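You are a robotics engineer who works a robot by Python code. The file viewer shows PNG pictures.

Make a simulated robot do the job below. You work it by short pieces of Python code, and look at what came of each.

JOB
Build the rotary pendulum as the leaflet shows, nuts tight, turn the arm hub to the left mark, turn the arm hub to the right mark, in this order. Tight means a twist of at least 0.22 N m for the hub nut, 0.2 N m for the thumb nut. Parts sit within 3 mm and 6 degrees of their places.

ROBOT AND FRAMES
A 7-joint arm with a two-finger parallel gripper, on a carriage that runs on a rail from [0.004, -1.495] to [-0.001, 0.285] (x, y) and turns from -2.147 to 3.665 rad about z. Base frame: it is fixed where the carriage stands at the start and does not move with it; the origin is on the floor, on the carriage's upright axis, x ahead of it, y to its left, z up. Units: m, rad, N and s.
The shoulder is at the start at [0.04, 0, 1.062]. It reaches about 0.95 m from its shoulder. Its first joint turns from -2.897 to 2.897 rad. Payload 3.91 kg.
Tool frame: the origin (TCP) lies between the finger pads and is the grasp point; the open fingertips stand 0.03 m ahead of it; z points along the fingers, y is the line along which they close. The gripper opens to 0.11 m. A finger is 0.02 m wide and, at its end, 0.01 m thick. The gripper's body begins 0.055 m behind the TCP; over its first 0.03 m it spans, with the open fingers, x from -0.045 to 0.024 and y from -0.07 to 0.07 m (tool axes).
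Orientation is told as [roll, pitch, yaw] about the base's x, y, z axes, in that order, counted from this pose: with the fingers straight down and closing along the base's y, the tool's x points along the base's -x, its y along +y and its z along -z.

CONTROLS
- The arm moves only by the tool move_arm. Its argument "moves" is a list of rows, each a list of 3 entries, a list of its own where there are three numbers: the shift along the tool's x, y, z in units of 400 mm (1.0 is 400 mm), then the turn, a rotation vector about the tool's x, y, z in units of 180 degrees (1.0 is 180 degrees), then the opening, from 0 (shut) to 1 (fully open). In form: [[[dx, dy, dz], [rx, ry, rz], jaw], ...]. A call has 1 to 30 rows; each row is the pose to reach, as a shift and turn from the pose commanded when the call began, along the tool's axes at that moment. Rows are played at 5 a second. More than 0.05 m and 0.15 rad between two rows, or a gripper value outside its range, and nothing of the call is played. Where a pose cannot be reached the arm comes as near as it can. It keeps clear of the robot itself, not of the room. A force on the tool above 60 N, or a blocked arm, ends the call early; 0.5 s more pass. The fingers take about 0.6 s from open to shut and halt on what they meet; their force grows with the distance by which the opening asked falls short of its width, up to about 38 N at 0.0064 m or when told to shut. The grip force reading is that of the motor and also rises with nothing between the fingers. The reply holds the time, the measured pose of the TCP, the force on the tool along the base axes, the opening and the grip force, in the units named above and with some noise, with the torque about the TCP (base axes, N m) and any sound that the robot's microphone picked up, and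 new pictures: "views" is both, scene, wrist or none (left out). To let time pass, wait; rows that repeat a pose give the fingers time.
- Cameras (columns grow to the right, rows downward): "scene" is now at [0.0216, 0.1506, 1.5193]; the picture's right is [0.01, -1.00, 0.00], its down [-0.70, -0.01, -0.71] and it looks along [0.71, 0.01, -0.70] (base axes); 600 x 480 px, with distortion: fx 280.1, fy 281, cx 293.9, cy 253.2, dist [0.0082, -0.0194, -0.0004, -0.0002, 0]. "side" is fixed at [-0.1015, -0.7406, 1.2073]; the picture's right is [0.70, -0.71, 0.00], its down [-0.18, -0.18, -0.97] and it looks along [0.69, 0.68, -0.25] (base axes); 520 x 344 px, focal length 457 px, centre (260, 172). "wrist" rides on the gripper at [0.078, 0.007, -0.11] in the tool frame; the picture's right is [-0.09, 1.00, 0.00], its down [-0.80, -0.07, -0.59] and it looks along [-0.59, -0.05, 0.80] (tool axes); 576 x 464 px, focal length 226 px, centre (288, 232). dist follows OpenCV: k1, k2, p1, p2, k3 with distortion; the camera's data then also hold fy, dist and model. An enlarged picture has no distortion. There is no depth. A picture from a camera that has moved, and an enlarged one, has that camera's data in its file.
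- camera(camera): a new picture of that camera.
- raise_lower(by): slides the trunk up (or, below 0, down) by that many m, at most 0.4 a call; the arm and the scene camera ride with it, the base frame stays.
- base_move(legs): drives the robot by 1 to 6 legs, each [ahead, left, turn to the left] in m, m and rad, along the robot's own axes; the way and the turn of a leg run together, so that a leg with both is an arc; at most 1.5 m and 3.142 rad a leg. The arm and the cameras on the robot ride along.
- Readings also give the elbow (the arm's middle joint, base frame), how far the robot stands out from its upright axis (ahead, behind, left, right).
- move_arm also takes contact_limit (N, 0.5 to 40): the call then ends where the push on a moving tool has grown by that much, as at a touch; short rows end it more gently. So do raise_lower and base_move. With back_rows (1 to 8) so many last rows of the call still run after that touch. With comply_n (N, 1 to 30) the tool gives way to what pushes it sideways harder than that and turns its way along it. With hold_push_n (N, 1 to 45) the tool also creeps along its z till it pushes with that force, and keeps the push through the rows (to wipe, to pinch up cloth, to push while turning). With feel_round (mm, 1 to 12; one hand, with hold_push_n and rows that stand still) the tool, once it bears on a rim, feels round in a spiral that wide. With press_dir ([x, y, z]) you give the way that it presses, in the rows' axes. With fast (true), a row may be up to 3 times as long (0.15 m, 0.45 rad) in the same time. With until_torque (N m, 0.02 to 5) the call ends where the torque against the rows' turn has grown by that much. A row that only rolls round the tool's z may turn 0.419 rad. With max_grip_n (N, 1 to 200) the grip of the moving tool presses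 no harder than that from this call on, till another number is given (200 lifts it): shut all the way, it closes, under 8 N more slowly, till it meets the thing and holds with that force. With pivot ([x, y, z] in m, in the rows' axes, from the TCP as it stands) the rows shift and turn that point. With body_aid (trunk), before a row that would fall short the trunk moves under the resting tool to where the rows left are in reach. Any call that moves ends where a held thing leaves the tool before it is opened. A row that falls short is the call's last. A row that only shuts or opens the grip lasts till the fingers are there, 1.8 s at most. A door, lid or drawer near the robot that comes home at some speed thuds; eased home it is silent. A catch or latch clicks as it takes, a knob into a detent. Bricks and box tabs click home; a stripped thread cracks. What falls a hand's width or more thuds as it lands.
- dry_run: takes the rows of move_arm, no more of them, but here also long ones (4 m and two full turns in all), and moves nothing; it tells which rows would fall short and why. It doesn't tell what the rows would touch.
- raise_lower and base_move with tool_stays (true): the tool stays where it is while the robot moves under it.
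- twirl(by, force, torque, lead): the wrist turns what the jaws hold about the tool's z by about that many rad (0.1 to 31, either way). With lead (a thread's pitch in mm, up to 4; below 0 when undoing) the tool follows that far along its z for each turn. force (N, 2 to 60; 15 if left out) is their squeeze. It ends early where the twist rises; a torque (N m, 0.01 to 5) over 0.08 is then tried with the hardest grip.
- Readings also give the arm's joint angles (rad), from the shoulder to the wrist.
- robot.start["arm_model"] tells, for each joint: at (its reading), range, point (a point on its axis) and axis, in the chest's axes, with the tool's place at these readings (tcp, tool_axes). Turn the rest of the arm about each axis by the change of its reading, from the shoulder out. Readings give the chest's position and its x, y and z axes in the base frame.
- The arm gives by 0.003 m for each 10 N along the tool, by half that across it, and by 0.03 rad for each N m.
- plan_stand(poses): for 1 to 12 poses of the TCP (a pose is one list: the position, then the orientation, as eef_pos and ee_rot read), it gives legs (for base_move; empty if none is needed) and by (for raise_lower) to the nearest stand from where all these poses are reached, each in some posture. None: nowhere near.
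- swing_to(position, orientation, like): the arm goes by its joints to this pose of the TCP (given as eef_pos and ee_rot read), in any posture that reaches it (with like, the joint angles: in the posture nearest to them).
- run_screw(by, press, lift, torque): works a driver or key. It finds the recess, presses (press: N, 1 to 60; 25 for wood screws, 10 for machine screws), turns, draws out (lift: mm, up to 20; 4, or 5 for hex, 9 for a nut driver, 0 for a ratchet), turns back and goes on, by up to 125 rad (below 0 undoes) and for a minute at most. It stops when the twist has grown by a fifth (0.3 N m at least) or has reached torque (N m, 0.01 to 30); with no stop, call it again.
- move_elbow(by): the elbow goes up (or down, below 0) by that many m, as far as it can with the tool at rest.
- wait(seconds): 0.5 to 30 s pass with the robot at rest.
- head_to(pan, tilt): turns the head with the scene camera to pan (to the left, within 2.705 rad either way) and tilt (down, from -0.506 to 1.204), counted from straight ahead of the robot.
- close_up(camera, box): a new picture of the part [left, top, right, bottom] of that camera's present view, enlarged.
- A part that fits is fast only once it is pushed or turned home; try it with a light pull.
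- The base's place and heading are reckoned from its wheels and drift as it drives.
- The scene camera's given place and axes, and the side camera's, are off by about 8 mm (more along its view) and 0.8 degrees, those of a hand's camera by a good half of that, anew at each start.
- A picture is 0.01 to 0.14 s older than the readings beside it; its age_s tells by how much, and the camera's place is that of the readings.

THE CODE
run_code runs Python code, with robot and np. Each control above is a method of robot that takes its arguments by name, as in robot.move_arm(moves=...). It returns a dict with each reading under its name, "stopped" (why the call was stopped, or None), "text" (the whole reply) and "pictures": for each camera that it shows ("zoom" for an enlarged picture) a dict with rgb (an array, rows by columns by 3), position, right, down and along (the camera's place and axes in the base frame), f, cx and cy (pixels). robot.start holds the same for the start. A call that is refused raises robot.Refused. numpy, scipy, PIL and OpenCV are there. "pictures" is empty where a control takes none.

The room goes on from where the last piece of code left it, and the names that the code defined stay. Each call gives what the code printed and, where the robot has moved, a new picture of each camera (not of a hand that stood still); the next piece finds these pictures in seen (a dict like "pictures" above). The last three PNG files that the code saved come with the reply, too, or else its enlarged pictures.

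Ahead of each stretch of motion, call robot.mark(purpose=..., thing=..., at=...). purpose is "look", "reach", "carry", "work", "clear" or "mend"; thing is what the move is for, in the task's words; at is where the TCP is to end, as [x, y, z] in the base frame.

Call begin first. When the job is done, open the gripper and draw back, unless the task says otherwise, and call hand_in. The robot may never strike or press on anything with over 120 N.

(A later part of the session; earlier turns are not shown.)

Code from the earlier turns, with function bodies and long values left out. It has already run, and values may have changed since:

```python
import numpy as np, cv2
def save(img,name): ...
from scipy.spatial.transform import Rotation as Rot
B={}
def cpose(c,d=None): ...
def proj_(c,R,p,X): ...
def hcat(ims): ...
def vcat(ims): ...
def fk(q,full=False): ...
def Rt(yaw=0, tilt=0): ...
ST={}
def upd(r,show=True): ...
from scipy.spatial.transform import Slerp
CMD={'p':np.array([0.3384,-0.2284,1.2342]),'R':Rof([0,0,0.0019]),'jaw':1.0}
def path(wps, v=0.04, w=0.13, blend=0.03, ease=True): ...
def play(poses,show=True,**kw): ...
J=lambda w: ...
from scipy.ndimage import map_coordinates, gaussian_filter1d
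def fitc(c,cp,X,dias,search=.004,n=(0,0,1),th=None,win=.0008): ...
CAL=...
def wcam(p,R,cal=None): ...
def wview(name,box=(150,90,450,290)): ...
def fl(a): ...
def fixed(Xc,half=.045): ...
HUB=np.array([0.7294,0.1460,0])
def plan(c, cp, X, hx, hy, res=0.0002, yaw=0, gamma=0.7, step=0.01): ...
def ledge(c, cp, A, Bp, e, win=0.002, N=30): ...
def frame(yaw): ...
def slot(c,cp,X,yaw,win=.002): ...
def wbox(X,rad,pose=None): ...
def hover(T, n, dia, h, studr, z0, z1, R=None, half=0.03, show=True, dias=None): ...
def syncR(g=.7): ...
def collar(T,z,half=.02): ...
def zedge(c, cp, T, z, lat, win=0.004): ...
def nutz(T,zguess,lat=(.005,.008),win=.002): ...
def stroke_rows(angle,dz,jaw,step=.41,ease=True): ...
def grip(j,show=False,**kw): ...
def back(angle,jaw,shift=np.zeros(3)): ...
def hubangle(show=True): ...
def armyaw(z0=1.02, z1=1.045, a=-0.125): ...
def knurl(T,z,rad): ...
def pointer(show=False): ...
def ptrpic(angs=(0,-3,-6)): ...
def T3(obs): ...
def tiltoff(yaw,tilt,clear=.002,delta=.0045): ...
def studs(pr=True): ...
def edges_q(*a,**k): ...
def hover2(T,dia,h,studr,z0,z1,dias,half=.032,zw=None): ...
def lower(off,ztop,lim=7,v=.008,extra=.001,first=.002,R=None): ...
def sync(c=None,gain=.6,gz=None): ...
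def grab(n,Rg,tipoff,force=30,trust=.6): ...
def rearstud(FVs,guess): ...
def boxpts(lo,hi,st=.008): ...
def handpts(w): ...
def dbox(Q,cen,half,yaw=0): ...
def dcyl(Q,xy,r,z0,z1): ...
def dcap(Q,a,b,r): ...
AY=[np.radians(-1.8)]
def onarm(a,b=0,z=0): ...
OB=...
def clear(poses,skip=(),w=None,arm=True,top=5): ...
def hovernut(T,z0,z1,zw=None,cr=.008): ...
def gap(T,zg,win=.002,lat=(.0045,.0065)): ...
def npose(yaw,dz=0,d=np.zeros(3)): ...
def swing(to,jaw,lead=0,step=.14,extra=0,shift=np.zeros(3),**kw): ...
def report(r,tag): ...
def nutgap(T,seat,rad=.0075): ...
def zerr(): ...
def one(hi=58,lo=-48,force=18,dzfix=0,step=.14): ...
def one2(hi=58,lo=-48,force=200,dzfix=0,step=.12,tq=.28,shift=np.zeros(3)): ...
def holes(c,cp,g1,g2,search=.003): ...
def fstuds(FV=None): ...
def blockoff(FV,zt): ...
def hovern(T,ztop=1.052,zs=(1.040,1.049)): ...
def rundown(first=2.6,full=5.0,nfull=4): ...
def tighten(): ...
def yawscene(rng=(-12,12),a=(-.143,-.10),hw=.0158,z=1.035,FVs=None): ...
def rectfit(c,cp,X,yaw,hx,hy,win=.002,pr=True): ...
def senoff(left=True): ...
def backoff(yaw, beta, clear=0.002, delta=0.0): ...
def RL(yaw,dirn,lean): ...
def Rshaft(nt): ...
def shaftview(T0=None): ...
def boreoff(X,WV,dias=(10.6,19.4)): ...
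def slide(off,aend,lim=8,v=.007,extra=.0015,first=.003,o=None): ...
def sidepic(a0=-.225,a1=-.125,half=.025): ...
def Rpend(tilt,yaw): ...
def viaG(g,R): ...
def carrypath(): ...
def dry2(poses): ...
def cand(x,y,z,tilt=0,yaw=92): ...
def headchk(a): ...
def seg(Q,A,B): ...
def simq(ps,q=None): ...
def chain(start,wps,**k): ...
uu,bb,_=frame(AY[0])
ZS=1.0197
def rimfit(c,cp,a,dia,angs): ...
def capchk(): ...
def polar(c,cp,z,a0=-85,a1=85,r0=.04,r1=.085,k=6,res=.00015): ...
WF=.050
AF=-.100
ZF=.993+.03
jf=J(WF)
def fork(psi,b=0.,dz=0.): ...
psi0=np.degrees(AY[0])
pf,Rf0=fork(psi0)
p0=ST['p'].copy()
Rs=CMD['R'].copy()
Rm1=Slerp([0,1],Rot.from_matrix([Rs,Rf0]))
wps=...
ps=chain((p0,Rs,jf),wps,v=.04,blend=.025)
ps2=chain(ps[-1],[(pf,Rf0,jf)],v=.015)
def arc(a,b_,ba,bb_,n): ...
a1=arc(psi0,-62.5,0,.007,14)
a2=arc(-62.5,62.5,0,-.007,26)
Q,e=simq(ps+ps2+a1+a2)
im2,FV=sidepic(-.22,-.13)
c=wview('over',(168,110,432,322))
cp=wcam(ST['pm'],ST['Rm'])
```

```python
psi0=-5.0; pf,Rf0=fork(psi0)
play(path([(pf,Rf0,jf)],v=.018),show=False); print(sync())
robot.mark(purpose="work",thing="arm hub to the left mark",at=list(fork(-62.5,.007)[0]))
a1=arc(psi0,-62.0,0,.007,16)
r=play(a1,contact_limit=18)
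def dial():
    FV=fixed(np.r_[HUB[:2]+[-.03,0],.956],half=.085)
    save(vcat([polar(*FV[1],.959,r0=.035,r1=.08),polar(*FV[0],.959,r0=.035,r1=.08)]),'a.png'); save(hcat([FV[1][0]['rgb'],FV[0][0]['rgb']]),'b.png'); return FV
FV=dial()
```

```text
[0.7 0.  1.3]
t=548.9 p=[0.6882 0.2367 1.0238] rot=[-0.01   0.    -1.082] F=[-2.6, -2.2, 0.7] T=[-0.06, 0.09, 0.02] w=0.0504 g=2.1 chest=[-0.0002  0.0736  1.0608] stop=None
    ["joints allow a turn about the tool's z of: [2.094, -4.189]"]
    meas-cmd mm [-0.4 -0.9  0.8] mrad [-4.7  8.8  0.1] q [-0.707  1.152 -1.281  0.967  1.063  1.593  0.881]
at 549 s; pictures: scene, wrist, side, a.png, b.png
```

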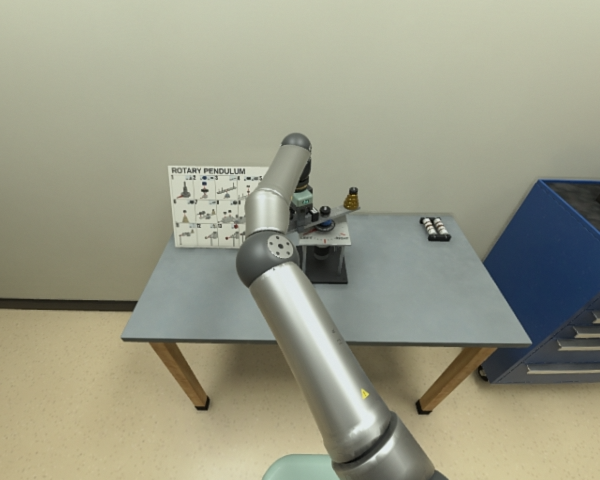

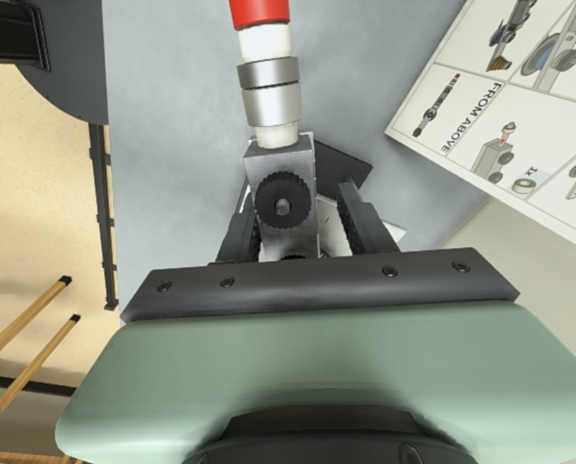

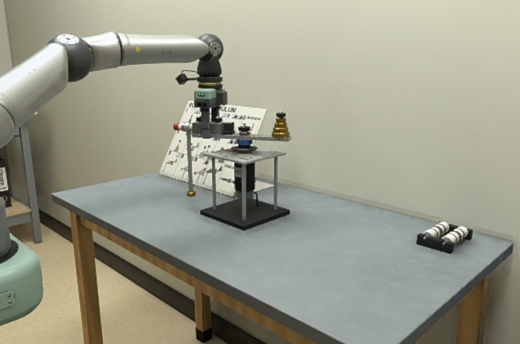

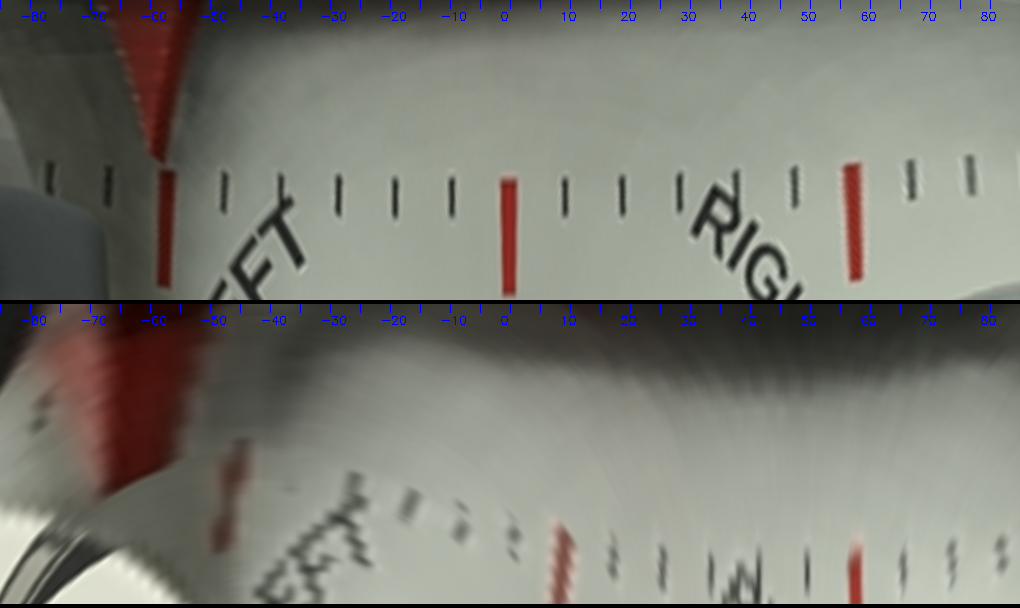

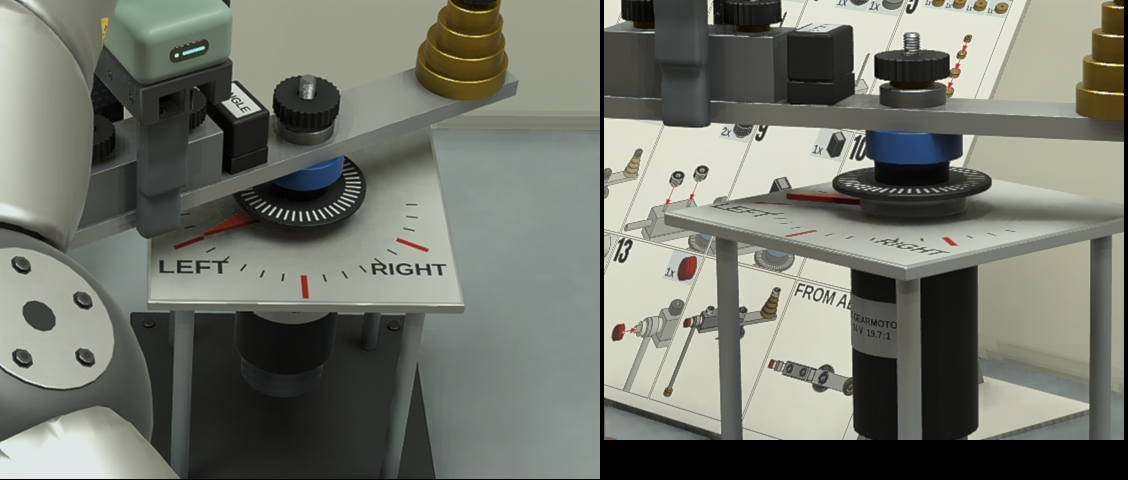

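```python
play([(*fork(-63.4,.007),jf),(*fork(-63.4,.007),jf),(*fork(-62.5,.001),jf)])
r=upd(robot.wait(seconds=1.0),True)
FV=dial()
```

```text
t=550.0 p=[0.6829 0.2336 1.0225] rot=[-0.002  0.004 -1.094] F=[0.6, -0.5, -0.1] T=[0.02, 0.0, -0.03] w=0.0501 g=0.0 chest=[0.0002 0.0738 1.0608] stop=None
    ["joints allow a turn about the tool's z of: [2.094, -4.189]"]
    meas-cmd mm [-1.2 -1.6 -0.5] mrad [ 2.6  3.6 -3.2] q [-0.726  1.14  -1.281  1.012  1.059  1.578  0.873]
t=551.0 p=[0.6827 0.2334 1.0228] rot=[-0.002  0.004 -1.094] F=[-0.1, 0.2, 0.6] T=[-0.01, 0.0, -0.01] w=0.0501 g=0.1 chest=[-0.      0.0737  1.0608] stop=None
    ['mean force: [0.22, 0.03, -0.07]']
at 551 s; pictures: scene, wrist, side, a.png, b.png
```

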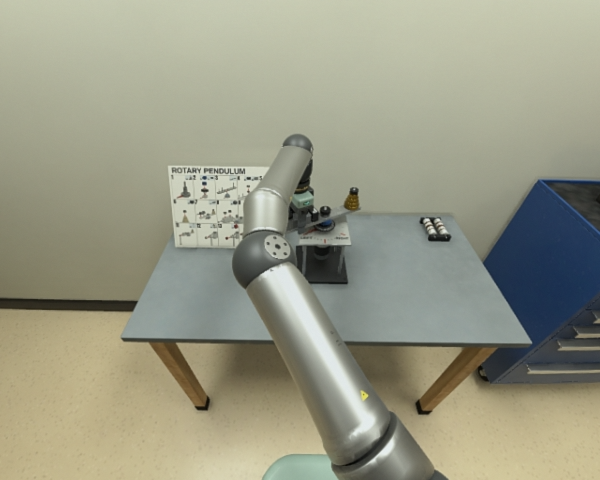

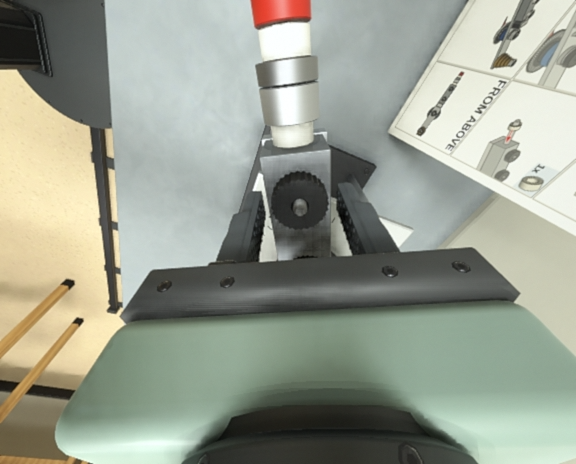

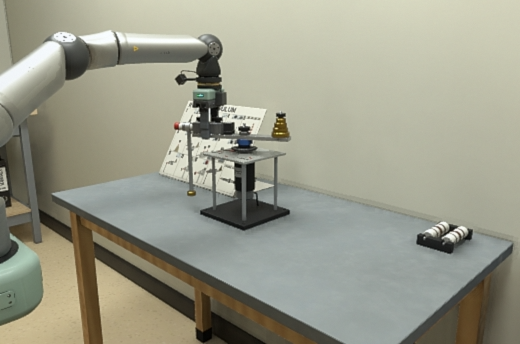

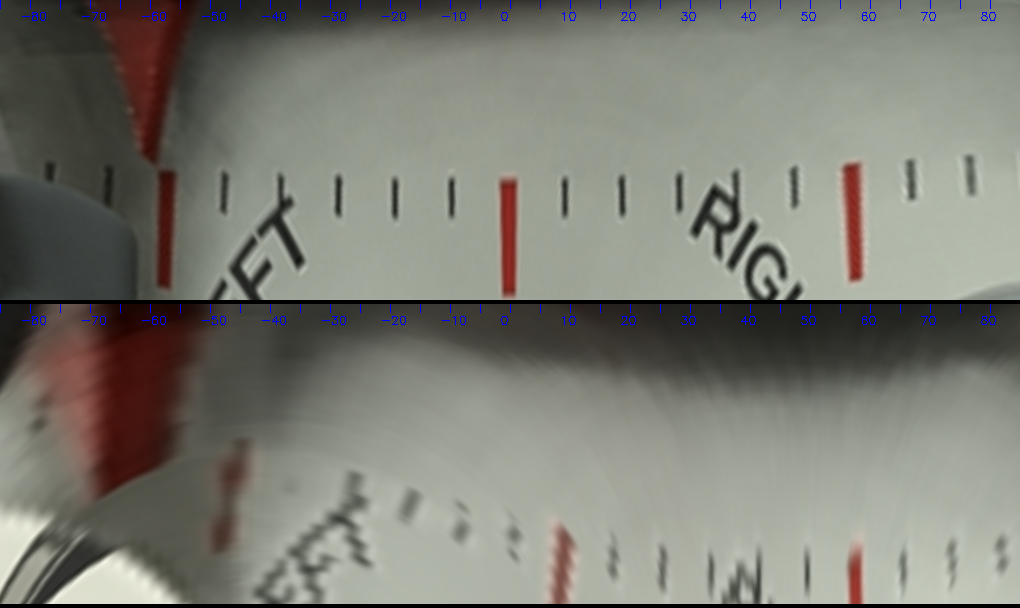

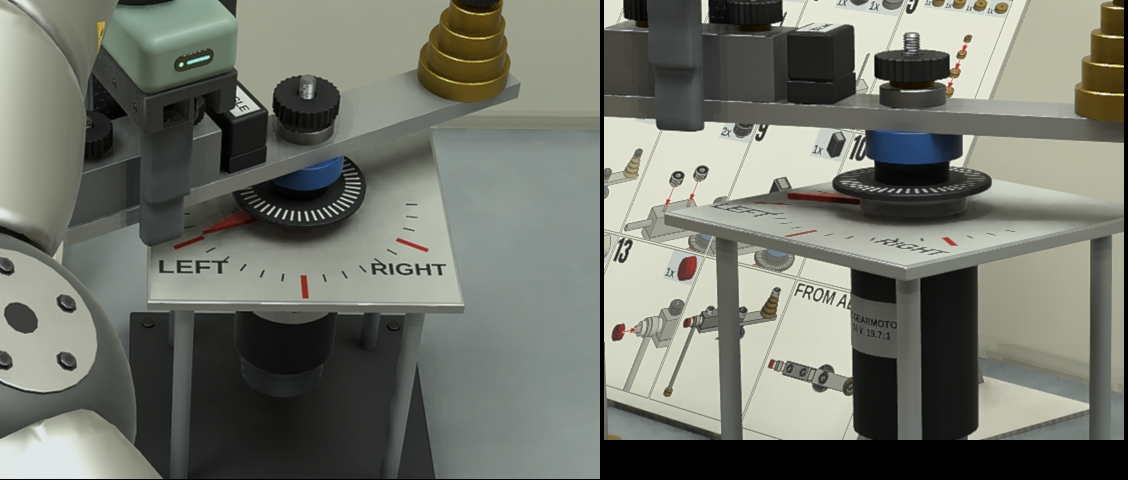

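```python
B['hubL']=fixed(np.r_[HUB[:2],1.025],half=.03)
robot.mark(purpose="work",thing="arm hub to the right mark",at=list(fork(63.3,-.007)[0]))
a2=arc(-62.5,63.3,.001,-.007,26)
r=play(a2)
FV=dial()
```

```text
t=556.5 p=[0.6898 0.0537 1.0238] rot=[0.003 0.002 1.106] F=[-2.9, 2.5, 0.2] T=[0.05, 0.1, -0.04] w=0.0502 g=2.1 chest=[-0.0002  0.0738  1.0611] stop=None
    ["joints allow a turn about the tool's z of: [4.712, -1.745]"]
    meas-cmd mm [-0.9  0.2  0.8] mrad [-0.4  3.6  1.2] q [-0.403  0.963 -0.946  1.089  0.738  1.412 -1.518]
at 557 s; pictures: scene, wrist, side, a.png, b.png
```

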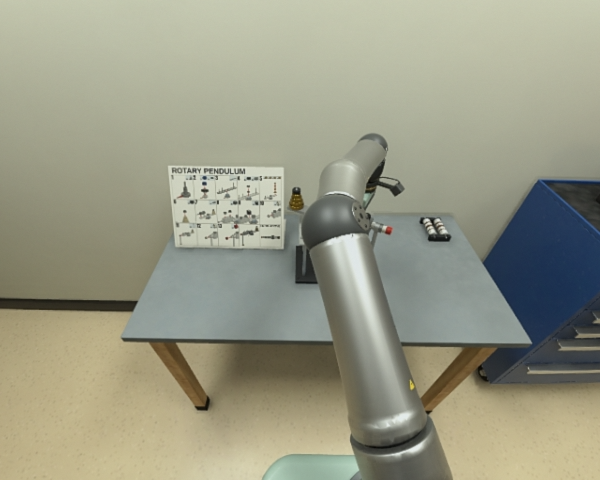

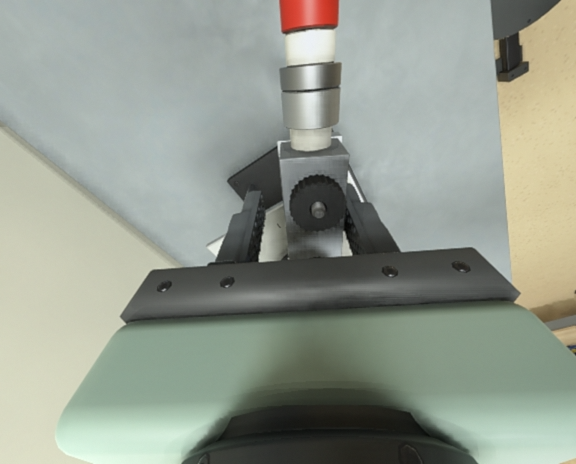

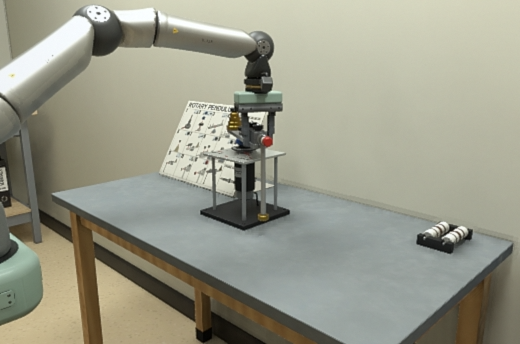

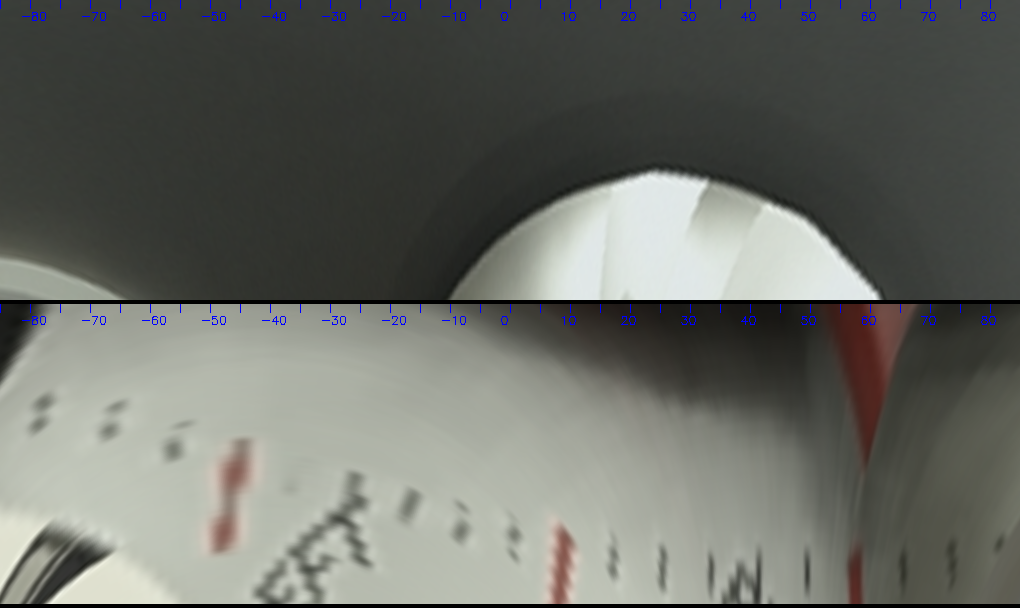

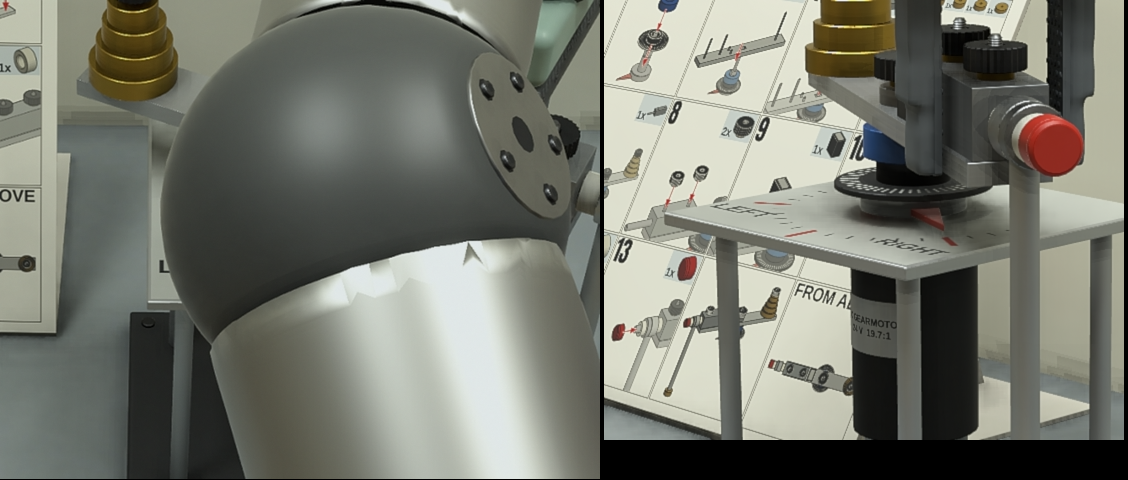

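```python
pc,Rcn=fork(62.7,0.); c0=robot.camera(camera='scene')['pictures']['scene']; cps=cpose(c0,CAL['scene'])
for fin in ([.50,-.15,1.15],[.48,-.22,1.15],[.45,.0,1.16]):
    wps=[(pc,Rcn,jf),(pc+[0,0,.095],Rcn,J(.06)),(np.array(fin),Rt(45,0),J(.08))]
    ps=[(pc,Rcn,jf)]+chain((pc,Rcn,jf),wps[1:],v=.04,blend=.02)
    Q,e=simq(ps); el=fk(Q[-1],True)[2][3]+ST['chest']; print(fin,el.round(2),proj_(c0,*cps,el)[0].round(),Q[-1].round(2),round(e,4))
```

```text
[0.5, -0.15, 1.15] [0.26 0.12 1.37] [414. 200.] [-0.36  0.57 -1.21  1.51  0.54  1.43 -1.67] 0.0
[0.48, -0.22, 1.15] [0.27 0.08 1.36] [446. 199.] [-0.16  0.61 -1.18  1.44  0.56  1.46 -1.8 ] 0.0
[0.45, 0.0, 1.16] [0.14 0.17 1.42] [399. 252.] [-1.08  0.35 -1.53  1.81  0.36  1.33 -1.32] 0.0
at 557 s; pictures: none, as the robot has not moved
```

```python
fin=np.array([.50,-.15,1.15])
ps=[(pc,Rcn,jf)]+chain((pc,Rcn,jf),[(pc+[0,0,.095],Rcn,J(.06)),(fin,Rt(45,0),J(.08))],v=.04,blend=.02)
AY[0]=np.radians(62.7)
print(dry2(ps)['text']); print([(p-pc).round(3) for p,_,_ in ps[:6]])
robot.mark(purpose="clear",thing="arm",at=list(fin))
play(ps)
FV=dial()
F2=fixed(np.r_[HUB[:2]+[-.04,-.04],.95],half=.17); save(hcat([F2[1][0]['rgb'],F2[0][0]['rgb']]),'c.png')
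```

```text
every row is in reach
[array([0., 0., 0.]), array([0.   , 0.   , 0.019]), array([0.   , 0.   , 0.058]), array([-0.004, -0.005,  0.091]), array([-0.027, -0.031,  0.1  ]), array([-0.053, -0.06 ,  0.104])]
t=559.4 p=[ 0.4991 -0.1514  1.1514] rot=[ 0.002 -0.003  0.791] F=[0.3, 0.6, 0.7] T=[0.0, -0.03, 0.02] w=0.0793 g=0.1 chest=[-0.      0.0737  1.0605] stop=None
    ["joints allow a turn about the tool's z of: [5.061, -1.571]"]
    meas-cmd mm [-0.9 -1.4  1.4] mrad [ 3.5 -0.7  5.6] q [-0.351  0.572 -1.218  1.506  0.541  1.44  -1.676]
at 559 s; pictures: scene, wrist, side, a.png, b.png, c.png
```

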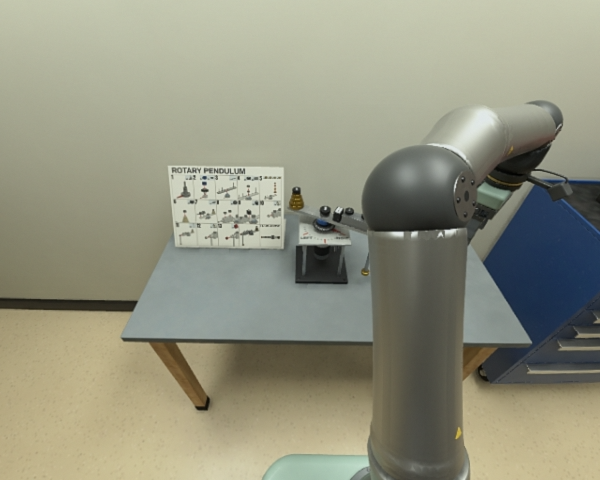

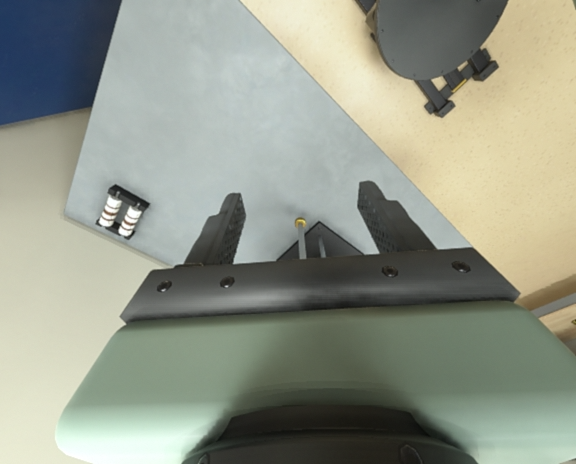

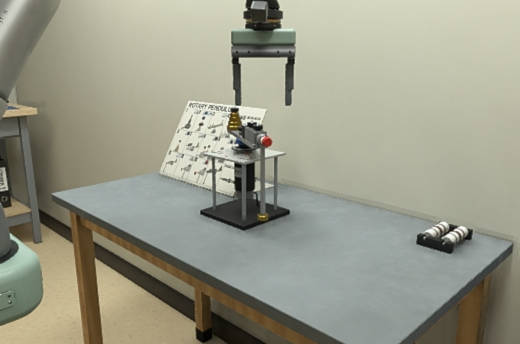

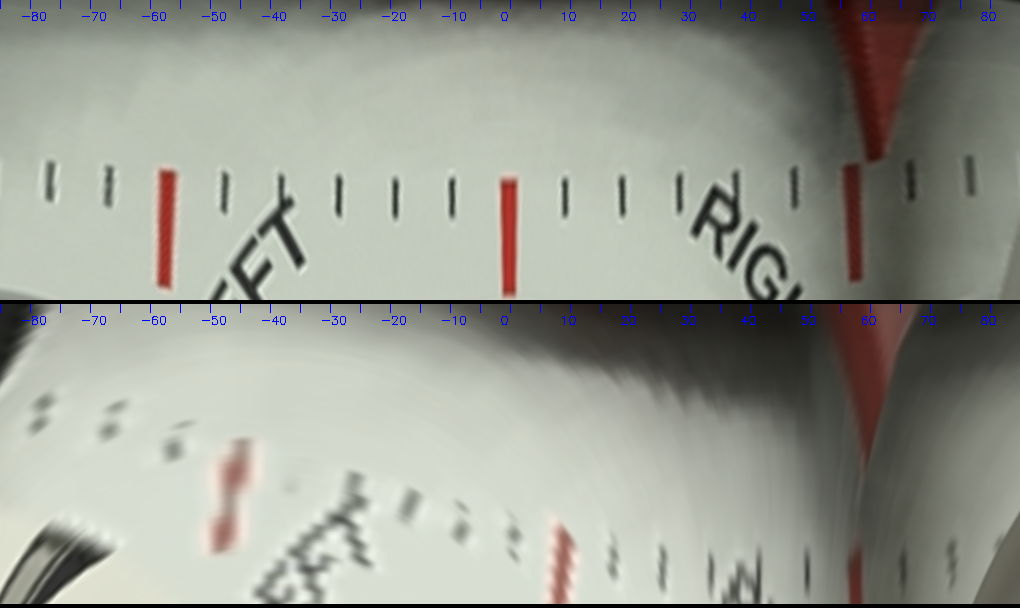

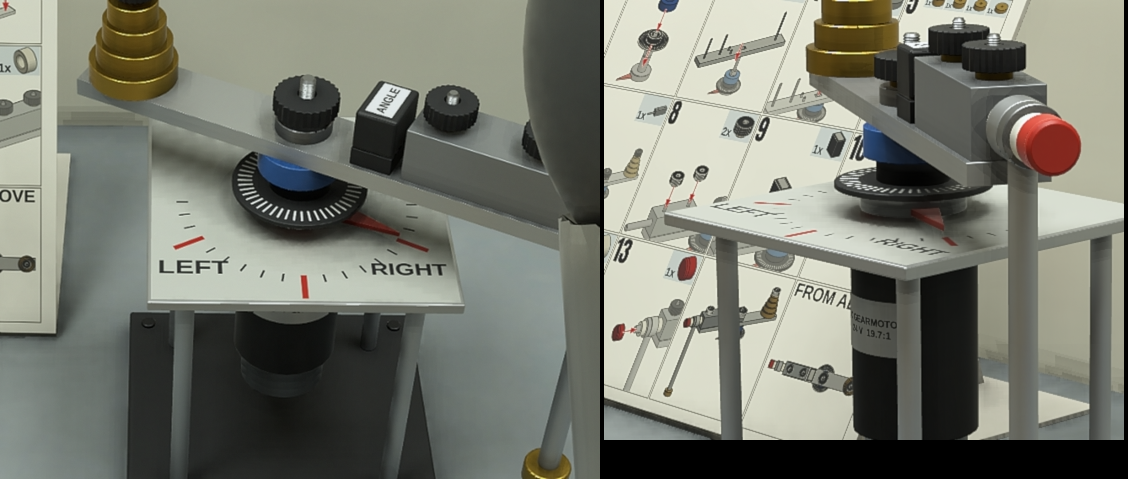

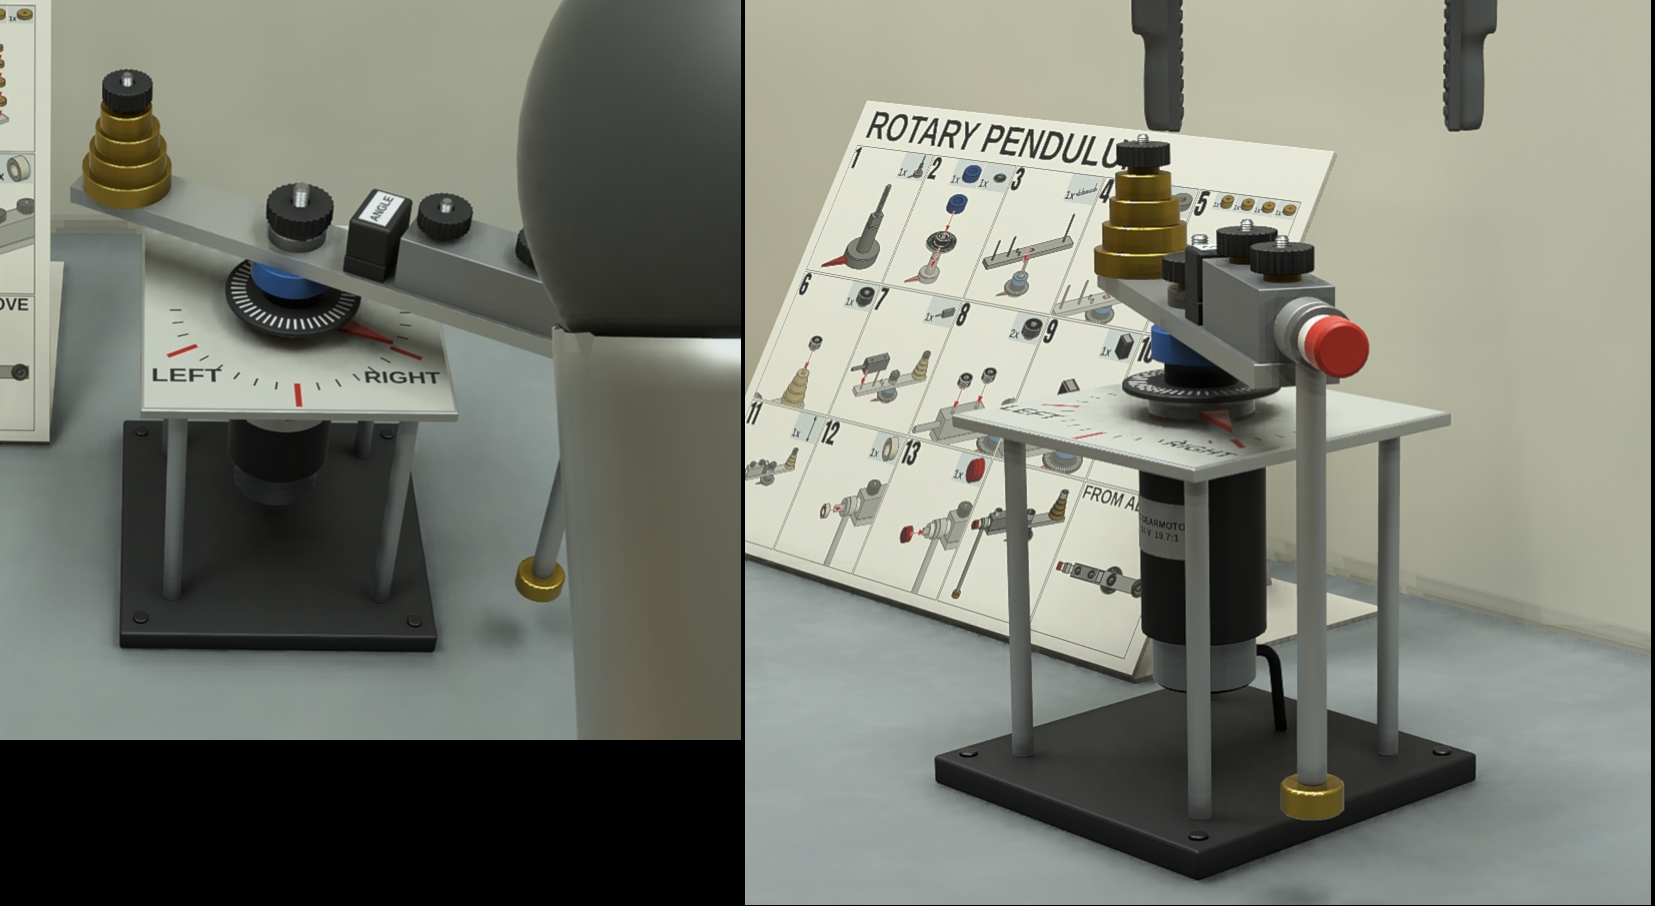

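```python
B['hubR']=fixed(np.r_[HUB[:2],1.025],half=.03)
def knurl(c,cp,z0=1.012,z1=1.036,r=.0158):
    an=np.radians(np.arange(-75,65,.2)); zz=np.arange(z1,z0,-.0001)
    Q=np.stack([HUB[0]-r*np.cos(an)[None]+0*zz[:,None],HUB[1]-r*np.sin(an)[None]+0*zz[:,None],zz[:,None]+0*an[None]],-1)
    uv=proj_(c,*cp,Q.reshape(-1,3)).reshape(len(zz),len(an),2).astype(np.float32)
    im=cv2.remap(np.ascontiguousarray(c['rgb']),uv[...,0],uv[...,1],cv2.INTER_CUBIC); return an,zz,im
out=[]
for k in('hubL','hubR'):
    an,zz,im=knurl(*B[k][1]); out.append(np.clip(im.astype(float)*3,0,255).astype(np.uint8))
    row=im[(zz>1.021)&(zz<1.027)].mean((0,2)); row=row-gaussian_filter1d(row,40); w=np.hanning(len(row))
    Ns=np.arange(12,50); F=np.array([(row*w*np.exp(-1j*N*an)).sum() for N in Ns]); i=np.abs(F).argmax()
    print(k,[(int(Ns[j]),round(abs(F[j])),round(float(-np.degrees(np.angle(F[j]))/Ns[j]),2)) for j in range(i-2,i+3)])
def cr(k):
    c,cp=B[k][1]; u_,v_=proj_(c,*cp,np.r_[HUB[:2],1.022])[0].astype(int); return cv2.resize((255*(c['rgb'][v_-60:v_+60,u_-60:u_+60]/255.)**.6).astype(np.uint8),(484,484),interpolation=cv2.INTER_CUBIC)
save(hcat([vcat(out),cr('hubL'),cr('hubR')]),'a.png')
```

```text
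hubL [(24, 705, -1.06), (25, 890, -1.4), (26, 985, -1.52), (27, 979, -1.53), (28, 885, -1.51)]
hubR [(25, 293, 2.28), (26, 375, 2.37), (27, 384, 2.26), (28, 343, 2.1), (29, 296, 1.95)]
at 559 s; pictures: a.png
```

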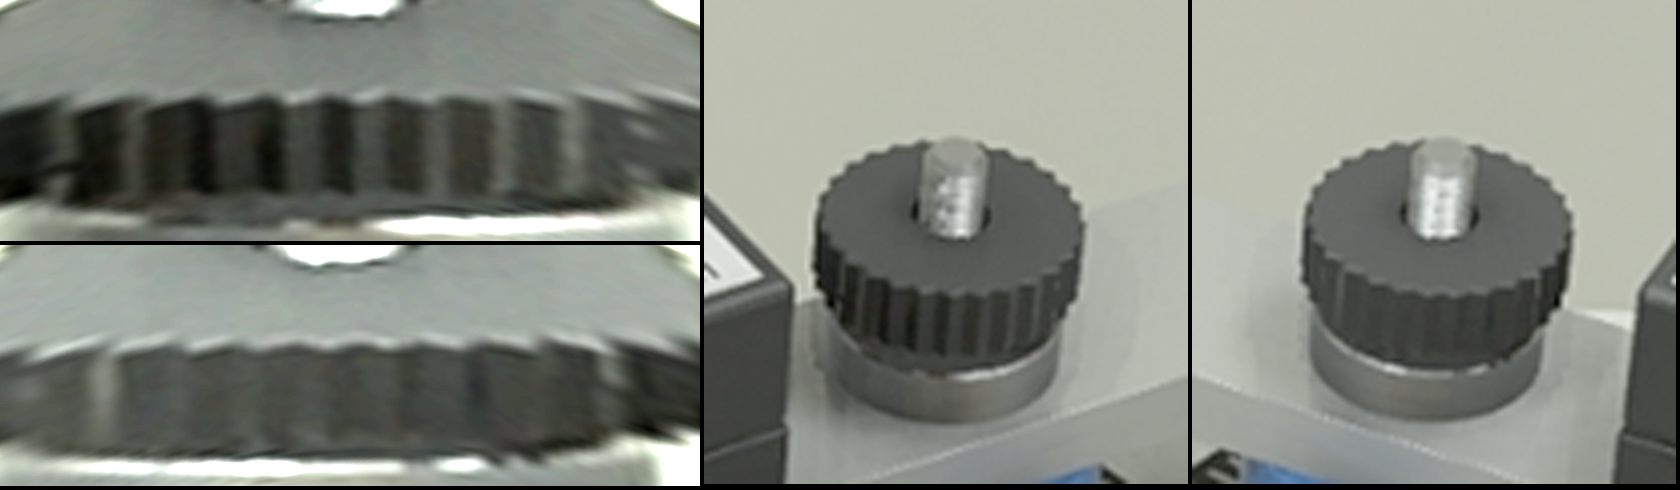

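```python
def rim(c,cp):
    X,d,q=fitc(c,cp,np.r_[HUB[:2],1.026],(31.5,),search=.004,win=.0015)
    an=np.radians(np.arange(0,360,.4)); rr=np.arange(.013,.019,.00005)
    Q=np.stack([X[0]-rr[:,None]*np.cos(an),X[1]-rr[:,None]*np.sin(an),np.full((len(rr),len(an)),X[2])],-1)
    uv=proj_(c,*cp,Q.reshape(-1,3)).reshape(len(rr),len(an),2).astype(np.float32)
    im=cv2.remap(np.ascontiguousarray(c['rgb']),uv[...,0],uv[...,1],cv2.INTER_CUBIC)
    row=np.log(im[(rr>.0148)&(rr<.0168)].mean((0,2))+1); row-=gaussian_filter1d(row,15,mode='wrap')
    Ns=np.arange(22,34); F=np.array([(row*np.exp(-1j*N*an)).sum() for N in Ns])
    print(((X-np.r_[HUB[:2],1.026])*1e3).round(1),d,q,[(int(N),round(abs(f),1),round(float(-np.degrees(np.angle(f))/N),1)) for N,f in zip(Ns,F)])
    return (255*(im/255.)**.5).astype(np.uint8)
save(vcat([rim(*B['hubL'][1]),rim(*B['hubR'][1])]),'a.png')
```

```text
[0.8 0.2 0. ] [33.0614] 0.4725274725274725 [(22, np.float64(5.4), 2.5), (23, np.float64(4.6), -3.8), (24, np.float64(18.0), -0.7), (25, np.float64(42.0), 3.9), (26, np.float64(17.5), 0.6), (27, np.float64(48.1), -2.5), (28, np.float64(21.2), 2.8), (29, np.float64(44.7), -3.0), (30, np.float64(11.3), -1.0), (31, np.float64(8.2), 0.5), (32, np.float64(7.1), -2.7), (33, np.float64(4.5), 0.0)]
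[0.6 0.2 0. ] [33.0848] 0.5824175824175825 [(22, np.float64(5.0), 2.1), (23, np.float64(7.7), -7.6), (24, np.float64(3.9), 1.7), (25, np.float64(39.6), -1.7), (26, np.float64(6.5), 0.7), (27, np.float64(40.7), 4.6), (28, np.float64(10.1), -2.0), (29, np.float64(40.8), 4.1), (30, np.float64(4.3), 2.3), (31, np.float64(3.2), -3.4), (32, np.float64(6.2), 2.8), (33, np.float64(5.5), -1.2)]
at 559 s; pictures: a.png
```

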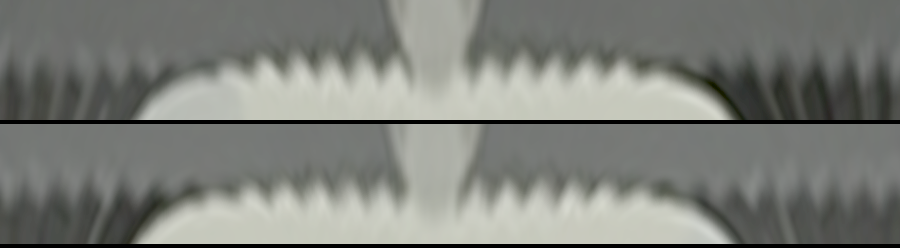

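Request:
hand_in()

```text
Handed in.
```

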